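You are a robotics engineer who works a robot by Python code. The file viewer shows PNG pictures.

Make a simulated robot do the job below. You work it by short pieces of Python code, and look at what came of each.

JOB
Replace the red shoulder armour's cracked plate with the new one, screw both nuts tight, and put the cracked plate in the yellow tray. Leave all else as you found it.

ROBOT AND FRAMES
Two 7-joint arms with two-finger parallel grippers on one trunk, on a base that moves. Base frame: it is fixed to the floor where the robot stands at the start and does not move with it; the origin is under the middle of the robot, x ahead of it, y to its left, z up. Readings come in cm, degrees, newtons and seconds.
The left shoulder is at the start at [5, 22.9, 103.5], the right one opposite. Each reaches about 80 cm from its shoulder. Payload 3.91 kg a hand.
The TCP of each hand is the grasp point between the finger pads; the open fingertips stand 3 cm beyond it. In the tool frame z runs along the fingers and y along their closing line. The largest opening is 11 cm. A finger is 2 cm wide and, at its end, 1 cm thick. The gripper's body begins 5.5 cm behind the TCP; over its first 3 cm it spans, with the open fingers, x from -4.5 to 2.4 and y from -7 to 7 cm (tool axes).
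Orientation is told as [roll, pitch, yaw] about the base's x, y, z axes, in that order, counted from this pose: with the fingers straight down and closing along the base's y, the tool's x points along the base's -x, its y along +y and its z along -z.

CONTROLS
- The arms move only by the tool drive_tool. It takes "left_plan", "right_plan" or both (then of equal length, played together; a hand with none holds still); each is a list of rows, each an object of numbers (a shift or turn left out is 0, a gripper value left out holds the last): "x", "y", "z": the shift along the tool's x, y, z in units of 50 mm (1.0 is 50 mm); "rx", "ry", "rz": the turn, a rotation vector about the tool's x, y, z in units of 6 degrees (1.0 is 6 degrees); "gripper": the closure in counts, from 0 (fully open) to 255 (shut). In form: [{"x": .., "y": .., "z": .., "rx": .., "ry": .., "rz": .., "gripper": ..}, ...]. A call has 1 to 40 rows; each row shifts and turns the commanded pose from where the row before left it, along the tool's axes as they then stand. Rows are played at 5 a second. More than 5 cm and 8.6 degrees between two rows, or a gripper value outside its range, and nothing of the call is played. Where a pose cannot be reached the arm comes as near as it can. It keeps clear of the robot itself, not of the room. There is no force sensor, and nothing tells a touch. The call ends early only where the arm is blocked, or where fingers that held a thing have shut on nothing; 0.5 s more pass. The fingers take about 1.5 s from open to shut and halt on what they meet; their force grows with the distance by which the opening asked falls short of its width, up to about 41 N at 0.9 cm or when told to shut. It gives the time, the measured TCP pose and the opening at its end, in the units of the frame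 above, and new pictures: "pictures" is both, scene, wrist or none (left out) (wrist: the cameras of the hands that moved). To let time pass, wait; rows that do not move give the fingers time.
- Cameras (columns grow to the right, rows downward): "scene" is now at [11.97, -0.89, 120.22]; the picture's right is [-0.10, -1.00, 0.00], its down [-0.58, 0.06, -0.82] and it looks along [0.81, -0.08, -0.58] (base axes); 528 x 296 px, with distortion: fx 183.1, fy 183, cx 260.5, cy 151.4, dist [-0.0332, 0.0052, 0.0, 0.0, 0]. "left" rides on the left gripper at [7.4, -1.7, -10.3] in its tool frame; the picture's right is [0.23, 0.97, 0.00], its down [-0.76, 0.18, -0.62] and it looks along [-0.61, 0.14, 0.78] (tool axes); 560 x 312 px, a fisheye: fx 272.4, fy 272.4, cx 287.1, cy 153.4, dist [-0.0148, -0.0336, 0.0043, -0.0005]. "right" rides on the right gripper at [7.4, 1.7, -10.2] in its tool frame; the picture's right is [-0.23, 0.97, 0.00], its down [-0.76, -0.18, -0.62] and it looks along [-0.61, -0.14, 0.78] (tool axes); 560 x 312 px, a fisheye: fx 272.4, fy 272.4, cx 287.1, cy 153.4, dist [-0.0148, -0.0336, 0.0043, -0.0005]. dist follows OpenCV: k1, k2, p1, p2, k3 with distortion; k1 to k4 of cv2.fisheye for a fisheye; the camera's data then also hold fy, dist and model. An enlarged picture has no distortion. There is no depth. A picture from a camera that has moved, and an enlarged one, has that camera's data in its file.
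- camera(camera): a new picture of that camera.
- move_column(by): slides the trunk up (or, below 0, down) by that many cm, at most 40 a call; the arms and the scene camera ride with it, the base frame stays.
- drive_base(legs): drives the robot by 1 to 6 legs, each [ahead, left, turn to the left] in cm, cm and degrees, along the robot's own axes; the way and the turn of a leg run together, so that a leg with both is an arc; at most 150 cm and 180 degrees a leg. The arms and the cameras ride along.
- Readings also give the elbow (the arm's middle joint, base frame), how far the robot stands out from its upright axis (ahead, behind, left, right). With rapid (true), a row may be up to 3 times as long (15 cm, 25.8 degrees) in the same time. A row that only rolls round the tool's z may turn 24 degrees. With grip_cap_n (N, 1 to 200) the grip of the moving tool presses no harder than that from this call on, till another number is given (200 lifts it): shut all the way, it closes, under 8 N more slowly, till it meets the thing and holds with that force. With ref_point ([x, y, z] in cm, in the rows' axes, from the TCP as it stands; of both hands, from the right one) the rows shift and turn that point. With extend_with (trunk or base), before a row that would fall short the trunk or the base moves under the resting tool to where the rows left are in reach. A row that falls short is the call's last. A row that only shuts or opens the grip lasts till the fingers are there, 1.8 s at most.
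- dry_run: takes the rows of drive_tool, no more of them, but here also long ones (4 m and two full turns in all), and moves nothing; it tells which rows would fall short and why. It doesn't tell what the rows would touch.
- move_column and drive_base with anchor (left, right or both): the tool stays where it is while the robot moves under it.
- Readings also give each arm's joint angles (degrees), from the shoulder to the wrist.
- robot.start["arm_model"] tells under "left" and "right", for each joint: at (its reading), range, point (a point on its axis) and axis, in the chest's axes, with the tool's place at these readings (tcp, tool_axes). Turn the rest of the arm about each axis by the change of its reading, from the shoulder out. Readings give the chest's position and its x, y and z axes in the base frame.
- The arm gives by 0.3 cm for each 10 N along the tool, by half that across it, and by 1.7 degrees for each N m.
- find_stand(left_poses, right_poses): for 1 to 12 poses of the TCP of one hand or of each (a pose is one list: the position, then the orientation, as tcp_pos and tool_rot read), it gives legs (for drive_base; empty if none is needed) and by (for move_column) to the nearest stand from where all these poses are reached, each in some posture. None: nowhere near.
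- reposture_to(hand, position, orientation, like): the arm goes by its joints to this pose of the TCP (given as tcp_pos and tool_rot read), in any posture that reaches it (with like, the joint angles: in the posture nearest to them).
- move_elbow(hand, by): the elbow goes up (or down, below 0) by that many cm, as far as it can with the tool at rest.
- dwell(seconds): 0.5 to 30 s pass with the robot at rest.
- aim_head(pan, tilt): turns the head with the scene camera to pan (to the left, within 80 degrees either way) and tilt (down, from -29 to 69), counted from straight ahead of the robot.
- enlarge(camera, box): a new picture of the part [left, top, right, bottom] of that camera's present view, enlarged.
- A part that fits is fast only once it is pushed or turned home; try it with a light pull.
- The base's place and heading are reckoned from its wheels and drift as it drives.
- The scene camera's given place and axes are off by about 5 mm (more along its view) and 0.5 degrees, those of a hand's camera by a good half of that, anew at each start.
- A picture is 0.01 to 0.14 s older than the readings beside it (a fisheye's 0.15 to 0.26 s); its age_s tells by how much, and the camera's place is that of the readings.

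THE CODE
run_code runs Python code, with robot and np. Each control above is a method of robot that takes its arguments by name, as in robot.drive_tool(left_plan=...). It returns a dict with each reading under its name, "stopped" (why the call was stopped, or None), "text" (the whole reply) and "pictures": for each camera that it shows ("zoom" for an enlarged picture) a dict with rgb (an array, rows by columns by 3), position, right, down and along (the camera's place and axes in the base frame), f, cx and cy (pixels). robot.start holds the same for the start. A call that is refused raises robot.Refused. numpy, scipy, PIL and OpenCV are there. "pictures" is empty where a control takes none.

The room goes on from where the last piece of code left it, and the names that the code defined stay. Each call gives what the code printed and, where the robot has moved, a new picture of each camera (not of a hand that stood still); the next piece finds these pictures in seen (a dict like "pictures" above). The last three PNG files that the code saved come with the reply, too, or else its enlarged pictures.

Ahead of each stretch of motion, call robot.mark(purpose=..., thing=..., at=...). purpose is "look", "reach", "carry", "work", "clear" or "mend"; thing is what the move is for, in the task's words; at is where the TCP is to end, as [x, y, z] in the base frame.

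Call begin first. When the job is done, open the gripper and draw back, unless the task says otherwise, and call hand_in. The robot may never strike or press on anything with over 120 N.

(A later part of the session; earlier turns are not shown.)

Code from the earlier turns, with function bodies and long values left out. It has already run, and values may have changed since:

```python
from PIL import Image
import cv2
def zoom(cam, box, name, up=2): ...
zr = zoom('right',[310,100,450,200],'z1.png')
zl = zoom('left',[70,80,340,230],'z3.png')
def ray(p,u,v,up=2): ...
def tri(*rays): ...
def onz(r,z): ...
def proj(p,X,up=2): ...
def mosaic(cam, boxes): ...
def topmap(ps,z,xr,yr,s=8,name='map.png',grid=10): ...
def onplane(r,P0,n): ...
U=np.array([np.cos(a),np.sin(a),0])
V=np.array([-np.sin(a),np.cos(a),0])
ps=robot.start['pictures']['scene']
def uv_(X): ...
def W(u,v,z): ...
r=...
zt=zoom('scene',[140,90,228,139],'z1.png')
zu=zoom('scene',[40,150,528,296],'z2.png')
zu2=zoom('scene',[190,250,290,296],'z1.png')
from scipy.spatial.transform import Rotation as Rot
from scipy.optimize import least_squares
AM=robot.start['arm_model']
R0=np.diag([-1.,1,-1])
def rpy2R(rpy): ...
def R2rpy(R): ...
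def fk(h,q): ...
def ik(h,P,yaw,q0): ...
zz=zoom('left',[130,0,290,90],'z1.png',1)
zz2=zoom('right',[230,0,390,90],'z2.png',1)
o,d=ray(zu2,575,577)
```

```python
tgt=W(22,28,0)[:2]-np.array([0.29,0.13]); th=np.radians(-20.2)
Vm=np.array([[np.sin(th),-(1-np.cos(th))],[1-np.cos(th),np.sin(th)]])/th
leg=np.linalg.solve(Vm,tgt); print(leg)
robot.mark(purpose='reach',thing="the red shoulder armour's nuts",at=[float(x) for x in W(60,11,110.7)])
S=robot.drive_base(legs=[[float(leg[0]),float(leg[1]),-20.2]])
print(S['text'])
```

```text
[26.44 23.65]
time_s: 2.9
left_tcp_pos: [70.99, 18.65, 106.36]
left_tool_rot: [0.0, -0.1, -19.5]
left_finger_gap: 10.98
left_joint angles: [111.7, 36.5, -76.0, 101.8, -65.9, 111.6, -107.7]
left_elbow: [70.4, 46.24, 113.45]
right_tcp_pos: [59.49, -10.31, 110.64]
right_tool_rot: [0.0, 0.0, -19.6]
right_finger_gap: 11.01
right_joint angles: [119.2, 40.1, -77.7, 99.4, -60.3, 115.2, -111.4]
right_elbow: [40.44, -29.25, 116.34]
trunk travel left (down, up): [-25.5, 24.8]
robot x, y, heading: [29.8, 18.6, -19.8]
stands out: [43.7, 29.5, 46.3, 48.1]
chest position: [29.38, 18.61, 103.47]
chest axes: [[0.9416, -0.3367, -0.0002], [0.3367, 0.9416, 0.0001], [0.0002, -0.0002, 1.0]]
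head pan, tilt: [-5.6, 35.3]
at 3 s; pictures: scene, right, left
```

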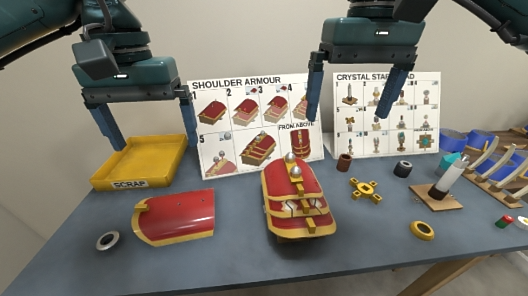

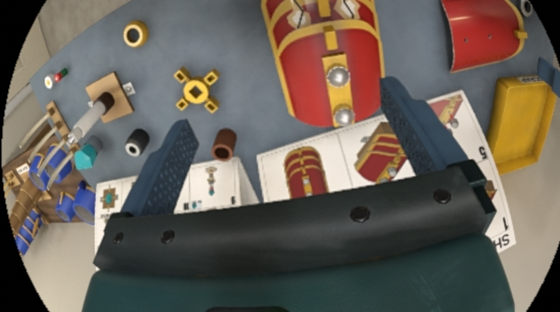

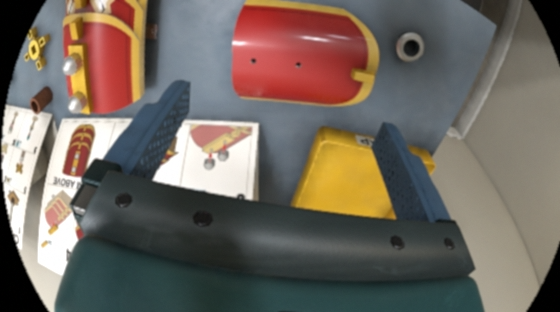

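```python
S1=S
a_s=zoom('scene',[252,146,340,195],'z1.png')
a_r=zoom('right',[285,22,385,132],'z2.png')
a_l=zoom('left',[50,10,110,115],'z3.png')
for z in (a_s,a_r,a_l): print(z['rgb'].shape, {k:v for k,v in z.items() if k!='rgb'})
```

```text
(296, 528, 3) {'position': array([ 40.41,  13.72, 120.22]), 'right': array([-0.43, -0.9 , -0.  ]), 'down': array([-0.52,  0.25, -0.82]), 'along': array([ 0.74, -0.35, -0.58]), 'f': 1090.4, 'cx': 50.9, 'cy': 33.1, 'age_s': 0.113}
(560, 560, 3) {'position': array([ 53.04,  -6.16, 120.81]), 'right': array([ 0.54,  0.84, -0.  ]), 'down': array([ 0.66, -0.42,  0.62]), 'along': array([ 0.52, -0.34, -0.78]), 'f': 1170.4, 'cx': 41.8, 'cy': 652.2, 'age_s': 0.177}
(560, 560, 3) {'position': array([ 63.56,  19.4 , 116.73]), 'right': array([ 0.11,  0.99, -0.  ]), 'down': array([ 0.78, -0.09,  0.62]), 'along': array([ 0.62, -0.07, -0.78]), 'f': 687.7, 'cx': 1096.8, 'cy': 669.9, 'age_s': 0.192}
at 3 s; pictures: z1.png, z2.png, z3.png
```

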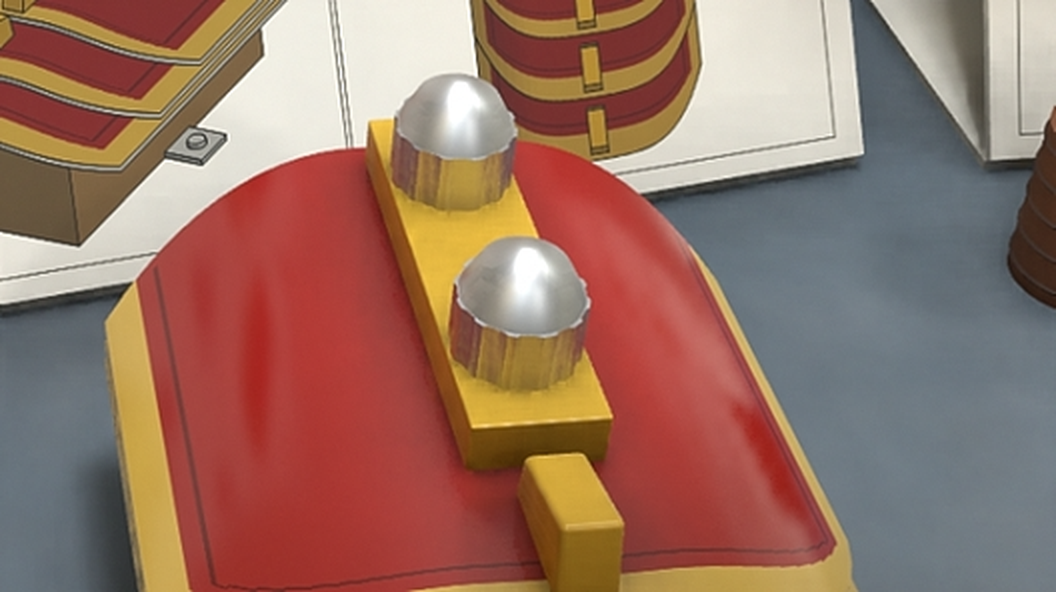

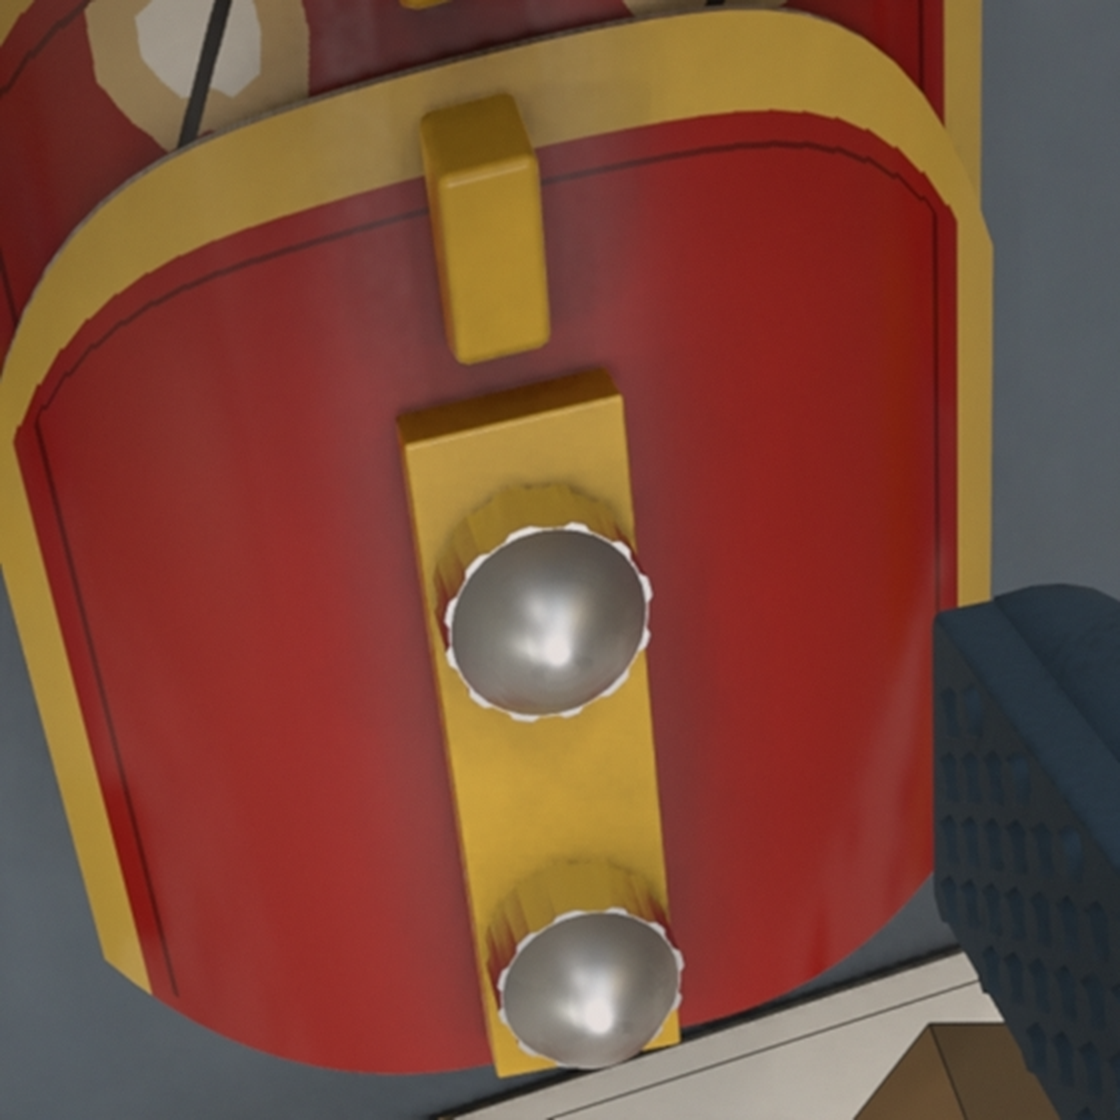

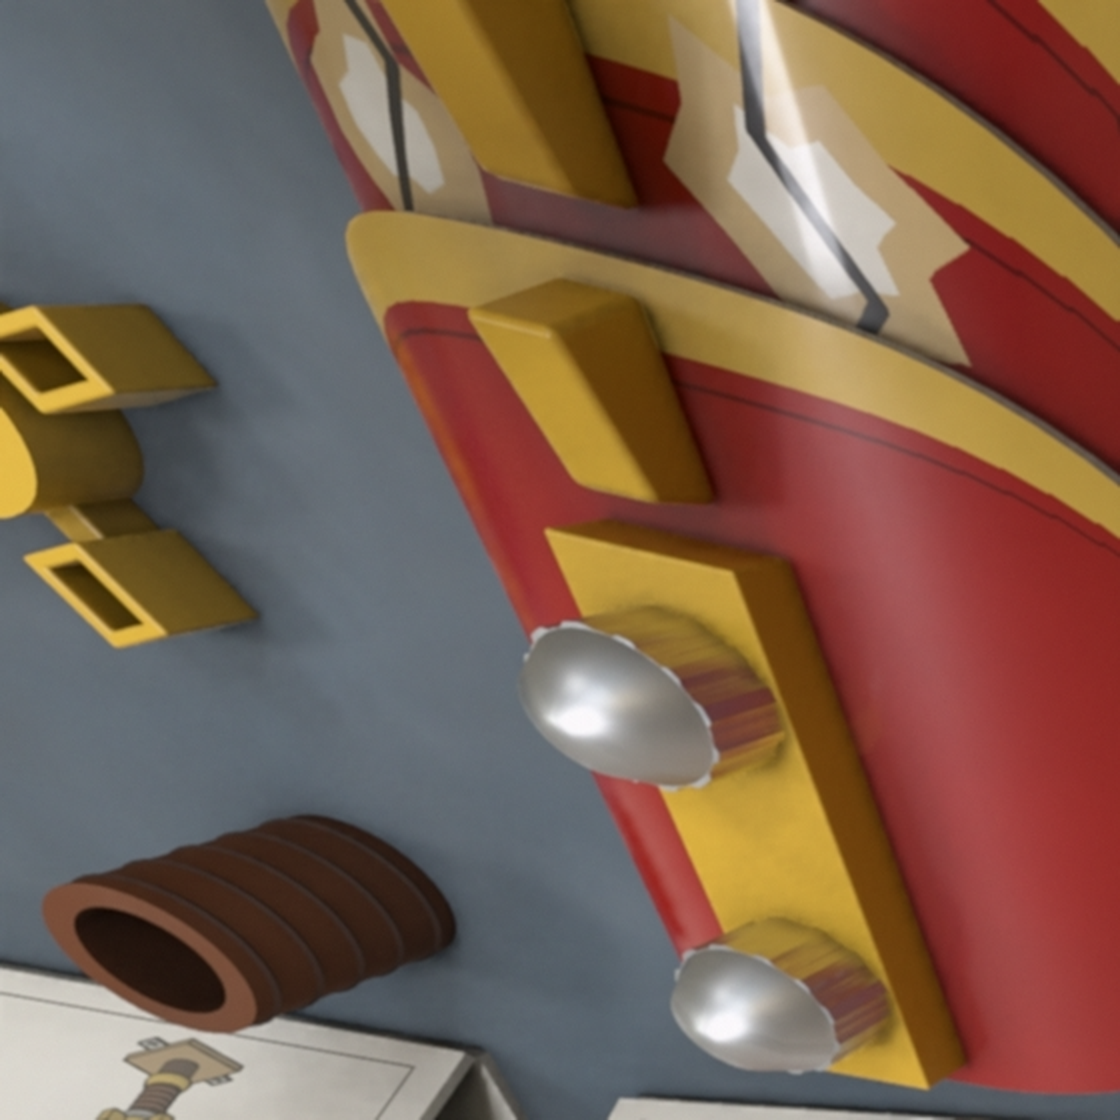

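```python
n_s=zoom('scene',[125,183,225,250],'z1.png')
n_l=zoom('left',[228,0,384,110],'z2.png')
n_r=zoom('right',[440,0,535,75],'z3.png')
for z in (n_s,n_l,n_r): print(z['rgb'].shape, {k:v for k,v in z.items() if k!='rgb'})
```

```text
(296, 528, 3) {'position': array([ 40.41,  13.72, 120.22]), 'right': array([-0.43, -0.9 , -0.  ]), 'down': array([-0.52,  0.25, -0.82]), 'along': array([ 0.74, -0.35, -0.58]), 'f': 779.8, 'cx': 635.8, 'cy': -135.0, 'age_s': 0.113}
(560, 560, 3) {'position': array([ 63.56,  19.4 , 116.73]), 'right': array([ 0.11,  0.99, -0.  ]), 'down': array([ 0.78, -0.09,  0.62]), 'along': array([ 0.62, -0.07, -0.78]), 'f': 825.7, 'cx': 207.0, 'cy': 625.6, 'age_s': 0.192}
(560, 560, 3) {'position': array([ 53.04,  -6.16, 120.81]), 'right': array([ 0.54,  0.84, -0.  ]), 'down': array([ 0.66, -0.42,  0.62]), 'along': array([ 0.52, -0.34, -0.78]), 'f': 310.0, 'cx': -105.1, 'cy': 664.8, 'age_s': 0.177}
at 3 s; pictures: z1.png, z2.png, z3.png
```

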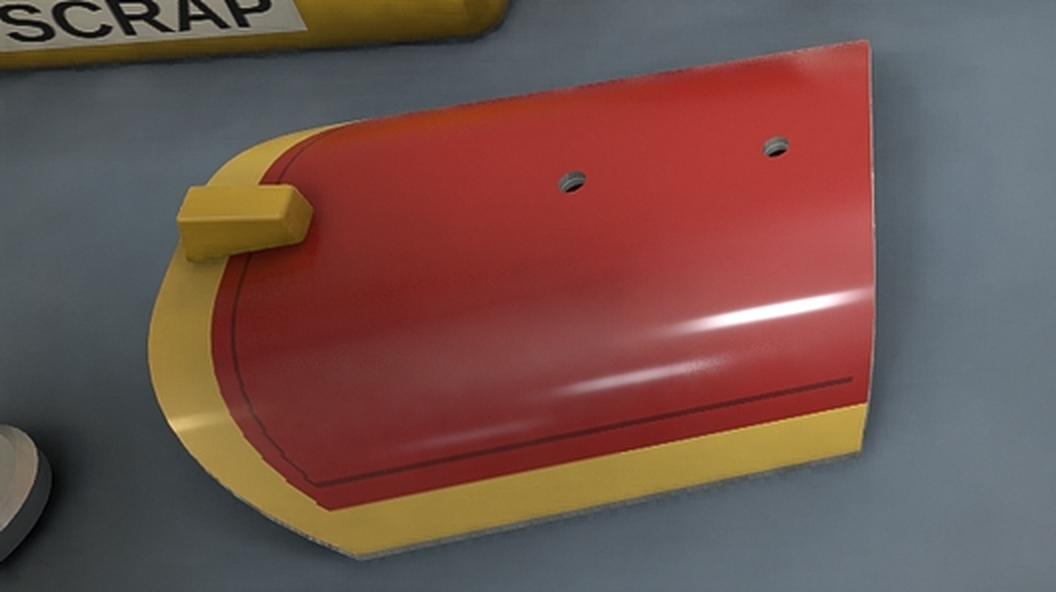

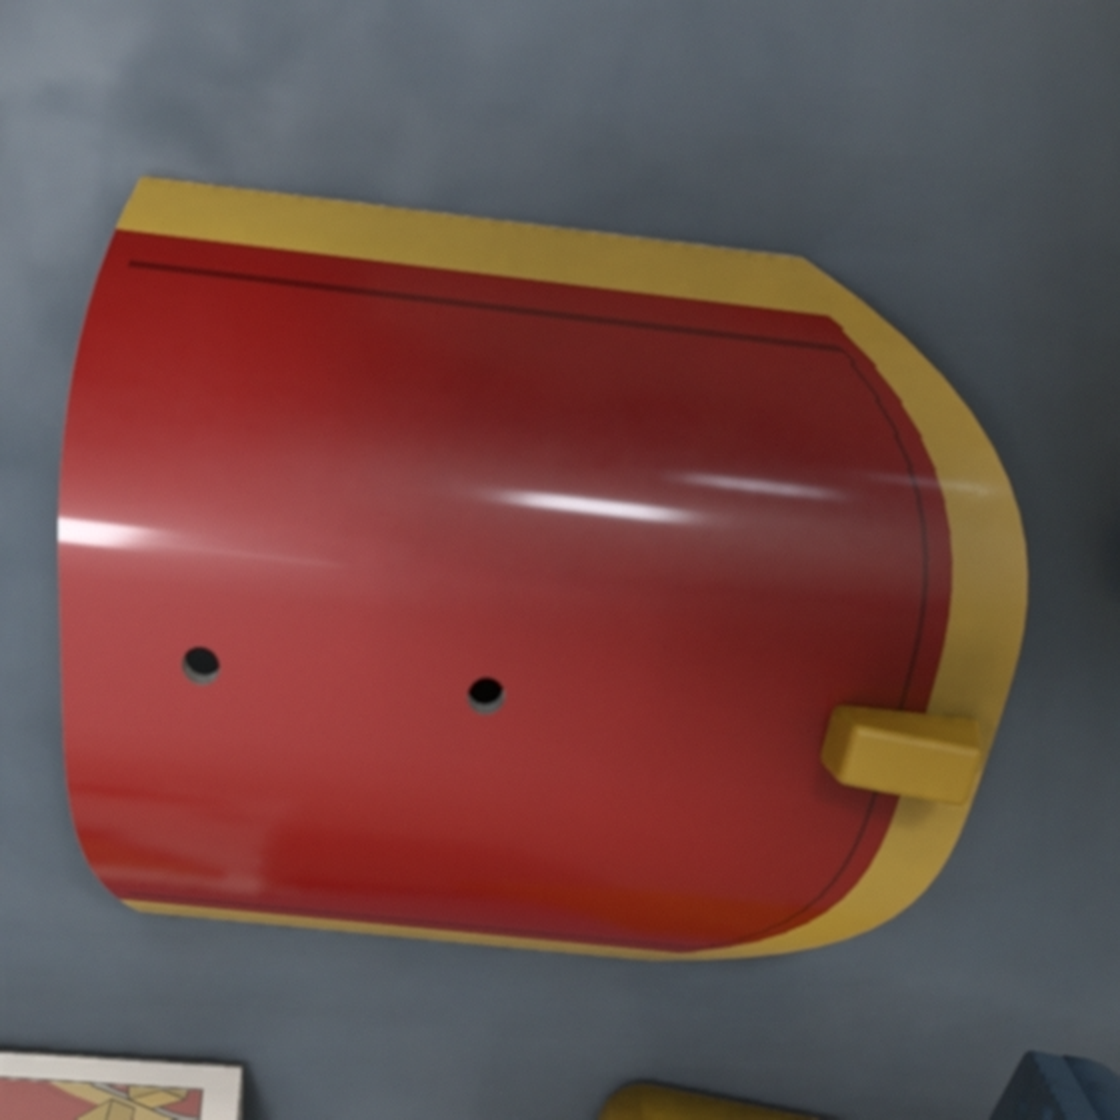

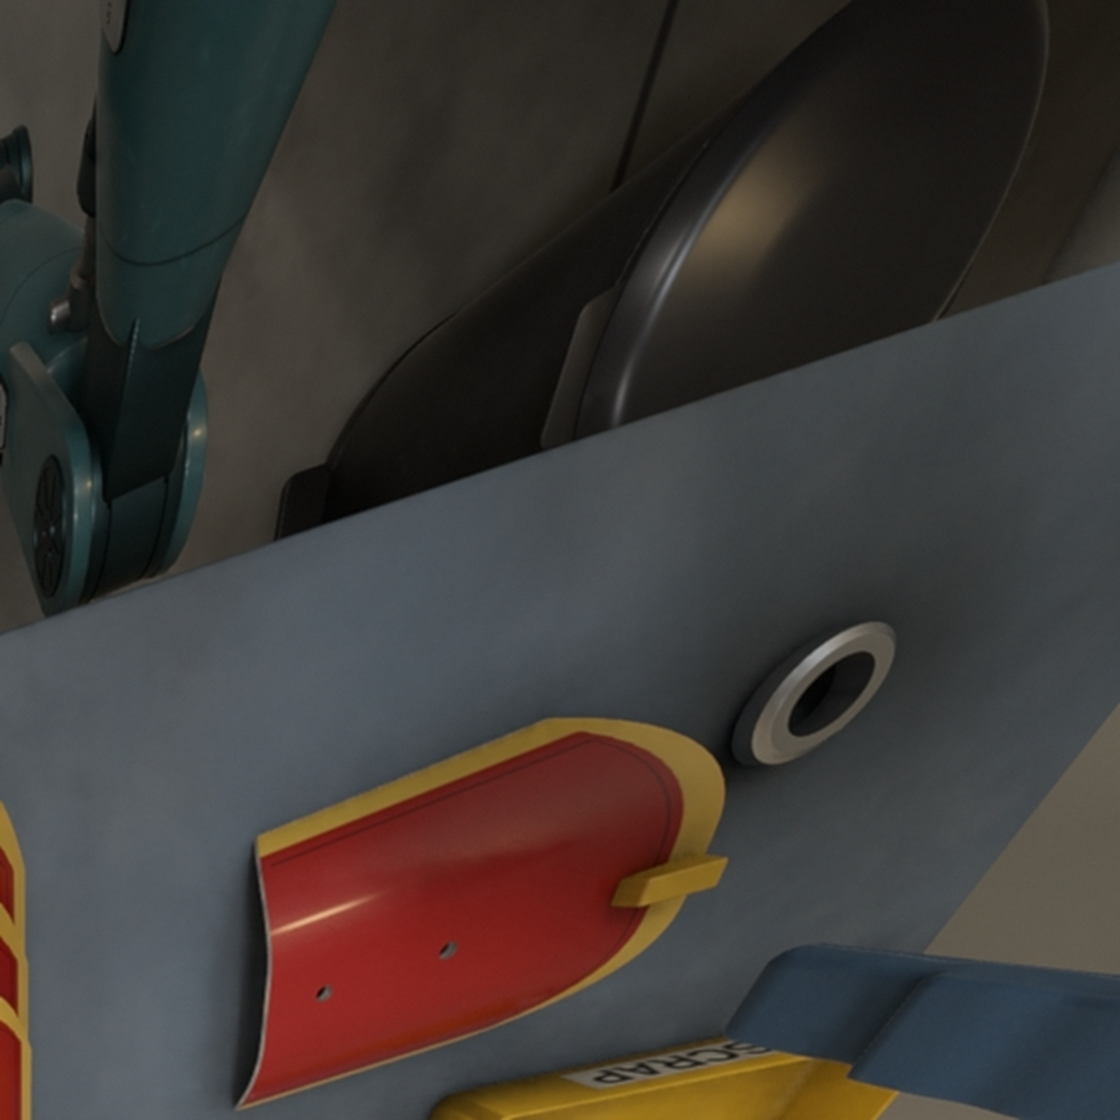

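```python
obs={}  # name -> list of (pic,u,v)
def add(nm,*l): obs.setdefault(nm,[]).extend(l)
for p,c in ((a_s,'scene'),(a_r,'right'),(a_l,'left'),(n_s,'scene'),(n_l,'left'),(n_r,'right')): p['cam']=c
add('barFL',(a_s,472,426),(a_r,622,394),(a_l,734,573))
add('barFR',(a_s,611,418),(a_r,406,446),(a_l,546,530))
add('barBL',(a_s,368,121),(a_r,680,1042),(a_l,929,1088))
add('tab3FL',(a_s,558,528),(a_r,537,162),(a_l,553,332))
add('tab3FR',(a_s,624,526),(a_r,440,184),(a_l,468,310))
add('nut1ring',(a_r,549,622),(a_l,622,705),(a_s,522,293))
add('nut2ring',(a_r,591,986),(a_l,757,1008),(a_s,456,124))
add('hole1',(n_s,572,182),(n_l,486,696),(n_r,447.5,950.5))
add('hole2',(n_s,776,147),(n_l,200,666),(n_r,323,993))
add('goldcornerRear',(n_s,865,403),(n_l,117,229),(n_r,260,857))
add('goldcornerFront',(n_s,330,510),(n_l,832,317),(n_r,584,732))
add('cornerRear',(n_s,861,450),(n_l,142,177),(n_r,258,837))
add('cornerFront',(n_s,360,555),(n_l,803,256),(n_r,549,718))
add('ntabFnear',(n_s,177,220),(n_l,981,752),(n_r,728,857))
add('ntabFfar',(n_s,188,186),(n_l,967,805),(n_r,717,886))
add('ntabBnear',(n_s,288,218),(n_l,856,728),(n_r,648,877))
for k,l in obs.items():
    X,e=tri(*[ray(*o) for o in l]); print(k,X,uv_(X),e)
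```

```text
barFL [64.87 -5.66 90.28] [62.83 17.09 90.28] [0.1, 0.19, 0.26]
barFR [63.94 -8.27 90.26] [62.87 14.32 90.26] [0.11, 0.17, 0.27]
barBL [74.3  -8.99 90.22] [72.83 17.22 90.22] [0.12, 0.19, 0.29]
tab3FL [61.6  -5.35 90.83] [59.66 16.25 90.83] [0.12, 0.13, 0.23]
tab3FR [61.2  -6.45 90.78] [59.66 15.07 90.78] [0.13, 0.14, 0.24]
nut1ring [66.41 -7.68 91.71] [64.98 15.73 91.71] [0.16, 0.25, 0.11]
nut2ring [71.71 -9.55 91.7 ] [70.59 15.8  91.7 ] [0.19, 0.28, 0.11]
hole1 [75.26 19.53 83.88] [63.89 44.32 83.88] [0.1, 0.26, 0.21]
hole2 [74.   13.99 83.91] [64.62 38.68 83.91] [0.09, 0.28, 0.22]
goldcornerRear [66.9  13.49 80.87] [58.13 35.76 80.87] [0.08, 0.25, 0.2]
goldcornerFront [69.86 26.67 80.95] [56.35 49.16 80.95] [0.2, 0.2, 0.2]
cornerRear [66.23 13.96 79.94] [57.34 35.97 79.94] [0.12, 0.23, 0.2]
cornerFront [68.96 26.29 79.79] [55.64 48.48 79.79] [0.11, 0.2, 0.2]
ntabFnear [76.78 28.93 85.6 ] [62.07 53.66 85.6 ] [0.11, 0.26, 0.23]
ntabFfar [77.87 28.73 85.65] [63.16 53.85 85.65] [0.1, 0.22, 0.19]
ntabBnear [76.22 26.57 84.99] [62.36 51.26 84.99] [0.18, 0.31, 0.29]
at 3 s; pictures: none, as the robot has not moved
```

```python
def pose(h,St=None):
    St=St or S
    return np.array(St[h+'_tcp_pos'],float), rpy2R(St[h+'_tool_rot'])
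def zoom(cam, box, name=None, up=2):
    r = robot.enlarge(camera=cam, box=[int(round(b)) for b in box])
    p = r['pictures']['zoom']; p['cam']=cam
    p['S']={k:v for k,v in S.items() if k not in('pictures','text')}
    if name: save(p,name,up=up)
    return p
def save(p,name,pts=None,lines=None,up=2):
    im=np.array(Image.fromarray(p['rgb']).resize((p['rgb'].shape[1]*up,p['rgb'].shape[0]*up),Image.LANCZOS))
    if lines is not None:
        for L in lines:
            q=proj(p,np.array(L),up); cv2.polylines(im,[np.round(q*16).astype(np.int32)],False,(0,255,0),1,cv2.LINE_AA,4)
    if pts is not None:
        for q in proj(p,np.array(pts),up):
            cv2.drawMarker(im,(int(round(q[0])),int(round(q[1]))),(0,255,255),cv2.MARKER_CROSS,12,1)
    Image.fromarray(im).save(name)
def toolcam(p):
    P,R=pose(p['cam'],p['S'])
    return R.T@(p['position']-P), R.T@np.stack([p['right'],p['down'],p['along']],1)
for p in (a_s,a_r,a_l,n_s,n_l,n_r): p['S']={k:v for k,v in S.items() if k not in('pictures','text')}
def fingerlines(h,St=None):
    St=St or S
    P,R=pose(h,St); g=St[h+'_finger_gap']/2
    return [np.array([[1,s*g,-2],[1,s*g,3],[-1,s*g,3],[-1,s*g,-2]])@R.T+P for s in(1,-1)]
f1=zoom('right',[365,70,425,130]); f2=zoom('right',[150,110,210,170])
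save(f1,'z1.png',lines=fingerlines('right')); save(f2,'z2.png',lines=fingerlines('right'))
f3=zoom('scene',[296,75,400,133]); save(f3,'z3.png',lines=fingerlines('right'))
np.set_printoptions(precision=4)
print(toolcam(f1)); print(toolcam(n_l))
zr['cam']='right'; zr['S']=robot.start; zl['cam']='left'; zl['S']=robot.start
print(toolcam(zr)); print(toolcam(zl))
np.set_printoptions(precision=2)
```

```text
(array([  7.4684,   1.7459, -10.17  ]), array([[-0.2286, -0.762 , -0.606 ],
       [ 0.9736, -0.1787, -0.1424],
       [ 0.0002, -0.6224,  0.7827]]))
(array([  7.2361,  -1.7732, -10.3826]), array([[ 0.2262, -0.7634, -0.6051],
       [ 0.9742,  0.1779,  0.1397],
       [ 0.0008, -0.621 ,  0.7839]]))
(array([  7.3729,   1.6748, -10.1371]), array([[-0.2254, -0.7615, -0.6076],
       [ 0.9742, -0.1746, -0.1426],
       [ 0.0024, -0.6241,  0.7814]]))
(array([  7.3452,  -1.8151, -10.2997]), array([[ 0.2276, -0.7614, -0.6069],
       [ 0.9738,  0.1781,  0.1418],
       [ 0.0001, -0.6233,  0.782 ]]))
at 3 s; pictures: z1.png, z2.png, z3.png
```

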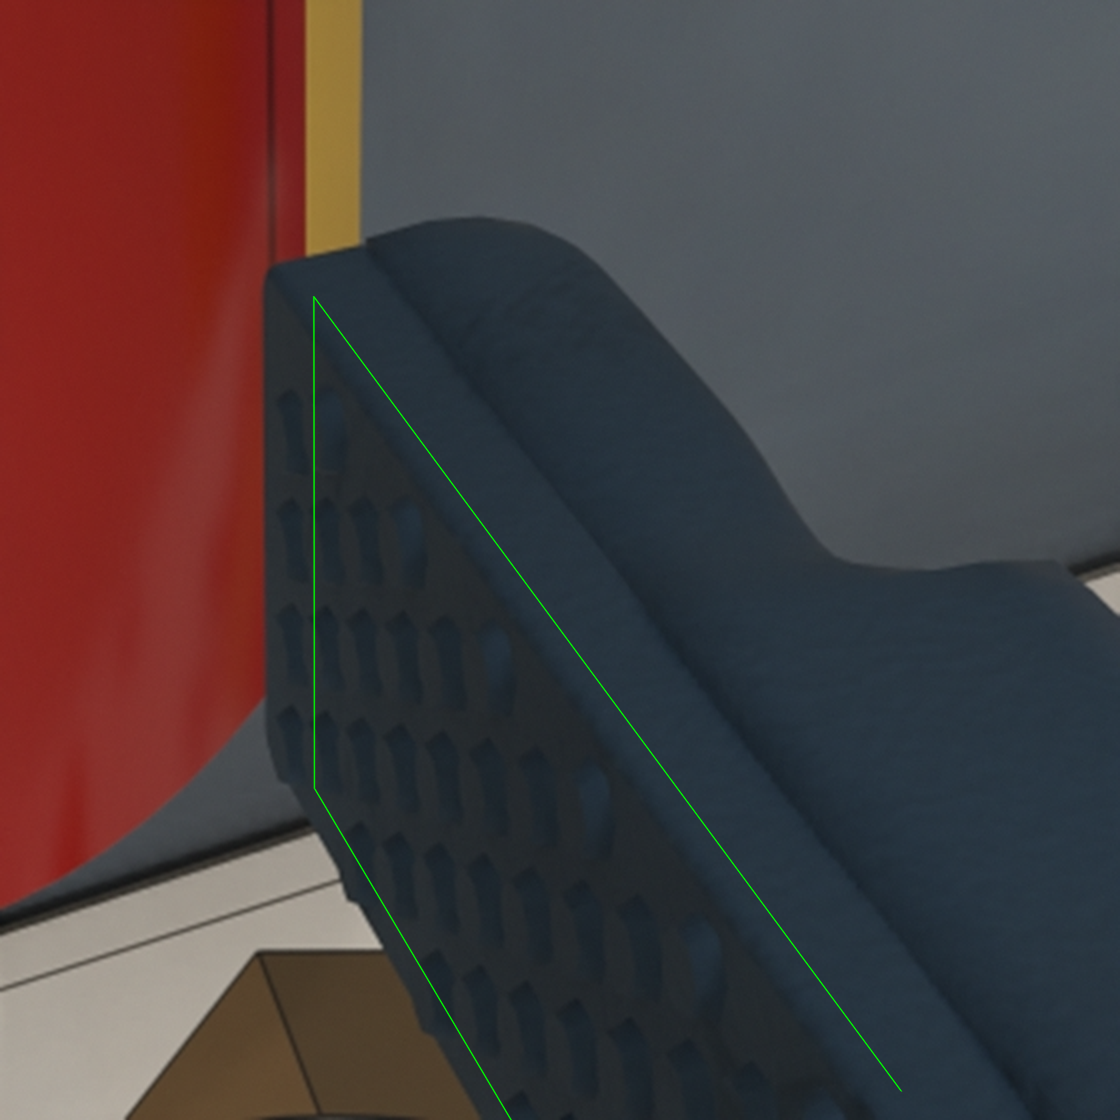

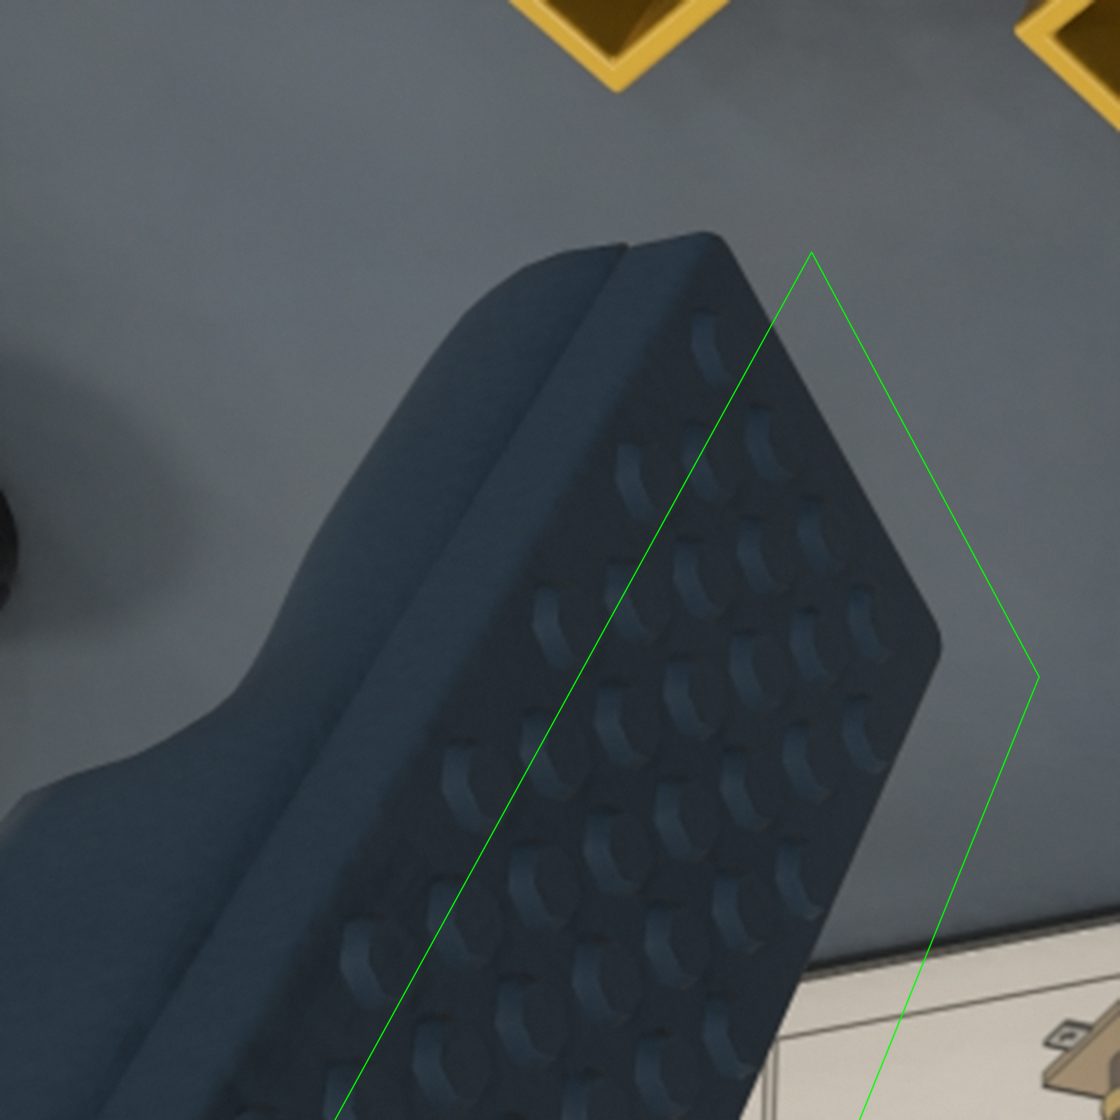

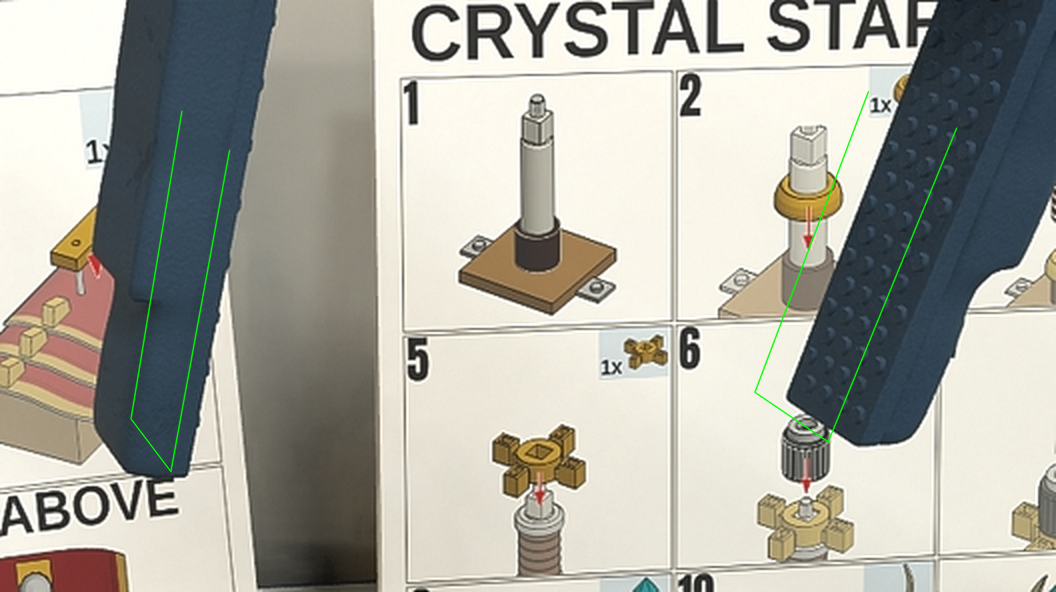

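```python
g1=zoom('left',[148,72,208,132]); g2=zoom('left',[360,112,420,172])
save(g1,'z1.png',lines=fingerlines('left')); save(g2,'z2.png',lines=fingerlines('left'))
g3=zoom('scene',[95,100,205,160]); save(g3,'z3.png',lines=fingerlines('left'))
```

```text
at 3 s; pictures: z1.png, z2.png, z3.png
```

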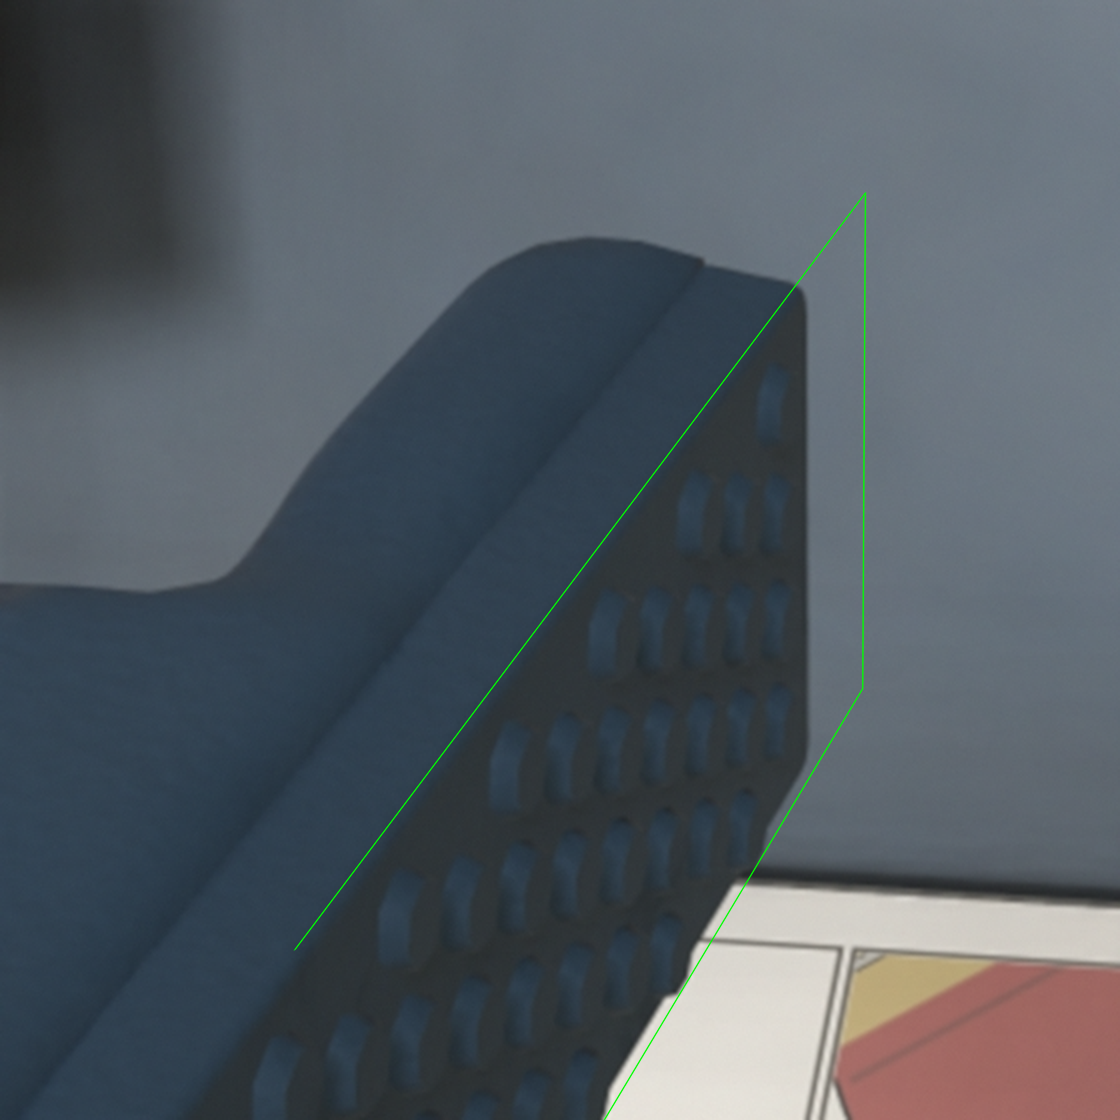

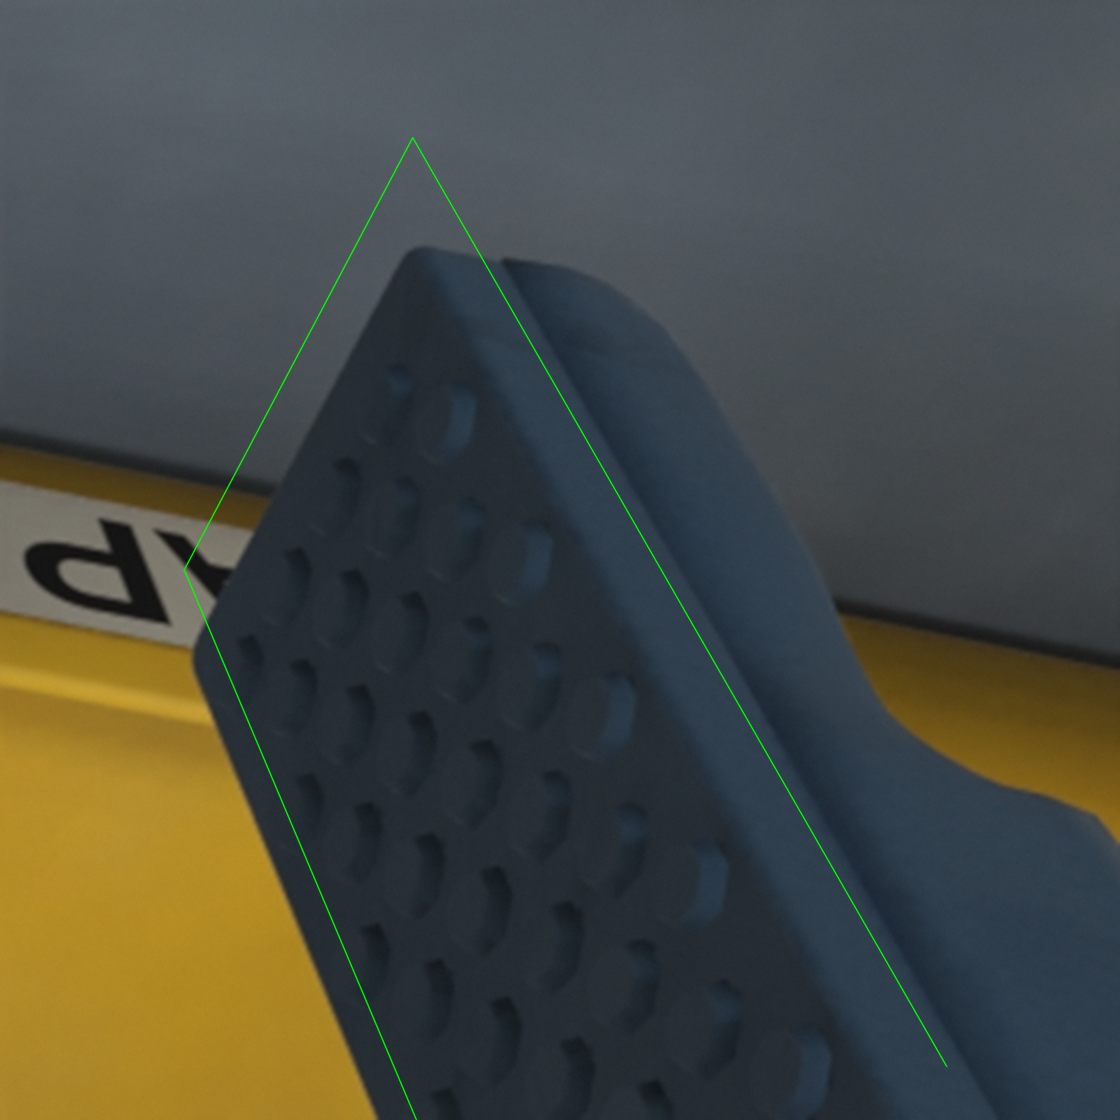

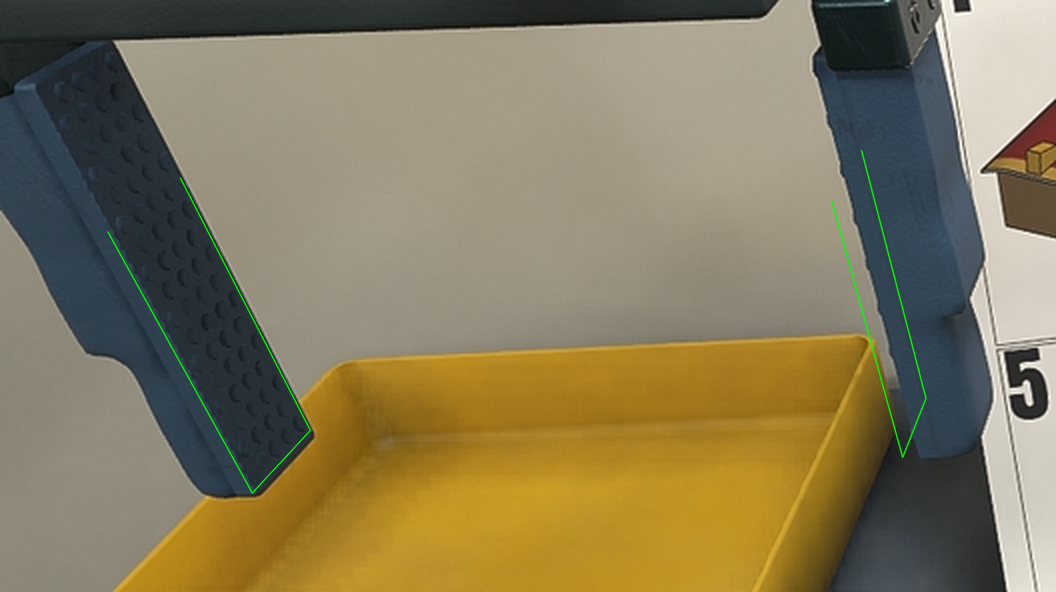

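```python
fobs=[]  # (pic,hand,sx,sy,u,v)
fobs+=[(f1,'right',1,1,264,268),(f1,'right',-1,1,266,750),(f2,'right',1,-1,718,228),(f2,'right',-1,-1,946,643),
       (f3,'right',-1,-1,786,403),(f3,'right',1,-1,860,447),(f3,'right',1,1,187,478),
       (g1,'left',1,-1,806,284),(g1,'left',-1,-1,808,762),(g2,'left',1,1,414,243),(g2,'left',-1,1,188,660),
       (g3,'left',1,1,256,497),(g3,'left',-1,1,315,434),(g3,'left',1,-1,919,459)]
def camR(p):
    M=np.stack([p['right'],p['down'],p['along']],1); u_,s_,vt=np.linalg.svd(M); return u_@vt
def rv(R): return np.degrees(Rot.from_matrix(R).as_rotvec())
def Rv(v): return Rot.from_rotvec(np.radians(v)).as_matrix()
mlog={'left':{},'right':{}}
def logmount(p):
    if p['cam']!='scene': mlog[p['cam']][tuple(p['position'])]=toolcam(p)
for p in (zr,zl,f1,g1): logmount(p)
def M0(h):
    l=list(mlog[h].values())
    t=np.mean([a for a,b in l],0); R=np.mean([b for a,b in l],0); u_,s_,vt=np.linalg.svd(R)
    return t,u_@vt
def toolest(p):
    h=p['cam']; P,R=pose(h,p['S']); t,Rm=M0(h)
    R2=camR(p)@Rm.T; Rm_=Rv(0.5*rv(R2@R.T))@R
    return 0.5*(P+p['position']-Rm_@t), Rm_
CAL={}
def skey(p,h=None): h=h or p['cam']; return (h,)+tuple(p['S'][h+'_joint angles'])
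def BA(names=None,verbose=True):
    names=[k for k in (names or obs) if len(obs[k])>1]
    pics=[o[0] for k in names for o in obs[k]]+[f[0] for f in fobs]
    for p in pics: logmount(p)
    st={}
    for p in pics:
        if p['cam']!='scene': st.setdefault(skey(p),toolest(p))
    for f in fobs: st.setdefault(skey(f[0],f[1]),pose(f[1],f[0]['S']))
    keys=list(st); m0={h:M0(h) for h in('left','right')}
    X0=np.array([tri(*[ray(*o) for o in obs[k]])[0] for k in names])
    def loc(p,u,v): return camR(p).T@ray(p,u,v)[1]
    OB=[(i,o[0],loc(*o)) for i,k in enumerate(names) for o in obs[k]]
    FB=[(f,loc(f[0],f[4],f[5])) for f in fobs]
    def unpack(x):
        M={h:(m0[h][0]+x[6*i:6*i+3],Rv(x[6*i+3:6*i+6])@m0[h][1]) for i,h in enumerate(('left','right'))}
        M['scene']=(x[12:15],Rv(x[15:18])); fg=x[18:21]+[1.0,0.1,3.0]
        d=x[21:21+6*len(keys)].reshape(-1,6)
        T={k:(st[k][0]+d[i,:3],Rv(d[i,3:])@st[k][1]) for i,k in enumerate(keys)}
        return M,fg,T,X0+x[21+6*len(keys):].reshape(-1,3),d
    def cp(p,M,T):
        if p['cam']=='scene': R=camR(p); return p['position']+R@M['scene'][0],R@M['scene'][1]
        P,R=T[skey(p)]; return P+R@M[p['cam']][0],R@M[p['cam']][1]
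    def res(x):
        M,fg,T,X,d=unpack(x)
        r=[x[:12]/np.array([.25,.25,.25,.3,.3,.3]*2),x[12:18]/np.array([.4,.4,.8,.5,.5,.5]),x[18:21]/np.array([.05,.1,.03]),(d/np.array([.04]*3+[.08]*3)).ravel()]
        for i,p,l in OB:
            o,R=cp(p,M,T); c=R.T@(X[i]-o); r.append(np.cross(c,l)/(0.015+0.0006*np.linalg.norm(c)))
        for f,l in FB:
            p,h,sx,sy=f[:4]; P,Rt=T[skey(p,h)]
            Xf=P+Rt@np.array([sx*fg[0],sy*(p['S'][h+'_finger_gap']/2+fg[1]),fg[2]])
            o,R=cp(p,M,T); c=R.T@(Xf-o); r.append(np.cross(c,l)/(0.015+0.0006*np.linalg.norm(c)))
        return np.concatenate(r)
    s=least_squares(res,np.zeros(21+6*len(keys)+X0.size),loss='soft_l1',f_scale=2)
    M,fg,T,X,d=unpack(s.x); sd=np.sqrt(np.diag(np.linalg.inv(s.jac.T@s.jac)))
    CAL.update(M=M,fg=fg,T=T,X=dict(zip(names,X)))
    if verbose:
        print('cost',s.cost,len(s.fun),'max',np.abs(s.fun).max()); print('mount',s.x[:18].reshape(3,6),'\nsd',sd[:18].reshape(3,6),'fg',fg)
        for k,x_,e in zip(names,X,sd[21+6*len(keys):].reshape(-1,3)): print(k,x_,uv_(x_),e)
def fix(p):
    q=dict(p); M=CAL['M']
    if p['cam']=='scene': R=camR(p); o=p['position']+R@M['scene'][0]; R=R@M['scene'][1]
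    else:
        logmount(p); P,Rt=CAL['T'].get(skey(p)) or toolest(p); o=P+Rt@M[p['cam']][0]; R=Rt@M[p['cam']][1]
    q.update(position=o,right=R[:,0],down=R[:,1],along=R[:,2]); return q
def intool(p):
    q=dict(p); o,R=CAL['M'][p['cam']]; q.update(position=o,right=R[:,0],down=R[:,1],along=R[:,2]); return q
BA()
```

```text
cost 19.06007394703917 219 max 2.191338437658201
mount [[ 0.14  0.02  0.27 -0.02  0.14 -0.16]
 [-0.06  0.28 -0.02  0.02 -0.19 -0.06]
 [-0.23 -0.17  0.19 -0.07 -0.09 -0.05]] 
sd [[0.06 0.05 0.06 0.14 0.22 0.1 ]
 [0.06 0.05 0.06 0.12 0.2  0.11]
 [0.09 0.12 0.07 0.22 0.12 0.08]] fg [0.97 0.07 3.  ]
barFL [64.97 -5.38 90.37] [62.83 17.38 90.37] [0.07 0.06 0.1 ]
barFR [64.06 -7.99 90.34] [62.88 14.62 90.34] [0.07 0.06 0.11]
barBL [74.34 -8.69 90.31] [72.77 17.52 90.31] [0.09 0.07 0.12]
tab3FL [61.73 -5.09 90.91] [59.69 16.54 90.91] [0.07 0.06 0.1 ]
tab3FR [61.33 -6.18 90.86] [59.69 15.37 90.86] [0.07 0.06 0.1 ]
nut1ring [66.51 -7.39 91.79] [64.97 16.03 91.79] [0.07 0.06 0.1 ]
nut2ring [71.78 -9.25 91.77] [70.56 16.1  91.77] [0.08 0.07 0.11]
hole1 [75.11 19.6  84.2 ] [63.72 44.33 84.2 ] [0.12 0.07 0.16]
hole2 [73.91 14.12 84.19] [64.49 38.78 84.19] [0.11 0.06 0.14]
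goldcornerRear [66.89 13.62 81.18] [58.07 35.88 81.18] [0.1  0.06 0.15]
goldcornerFront [69.73 26.62 81.35] [56.25 49.06 81.35] [0.11 0.09 0.18]
cornerRear [66.23 14.08 80.25] [57.3  36.09 80.25] [0.1  0.06 0.15]
cornerFront [68.85 26.25 80.21] [55.55 48.41 80.21] [0.11 0.09 0.18]
ntabFnear [76.55 28.85 85.96] [61.87 53.51 85.96] [0.13 0.1  0.18]
ntabFfar [77.61 28.67 86.01] [62.94 53.7  86.01] [0.14 0.1  0.18]
ntabBnear [76.06 26.58 85.3 ] [62.2 51.2 85.3] [0.13 0.1  0.17]
at 3 s; pictures: none, as the robot has not moved
```

```python
p_s=zoom('scene',[180,65,335,185],'z1.png')
p_r=zoom('right',[250,85,520,255],'z2.png')
p_c=zoom('scene',[55,0,205,100],'z3.png')
```

```text
at 3 s; pictures: z1.png, z2.png, z3.png
```

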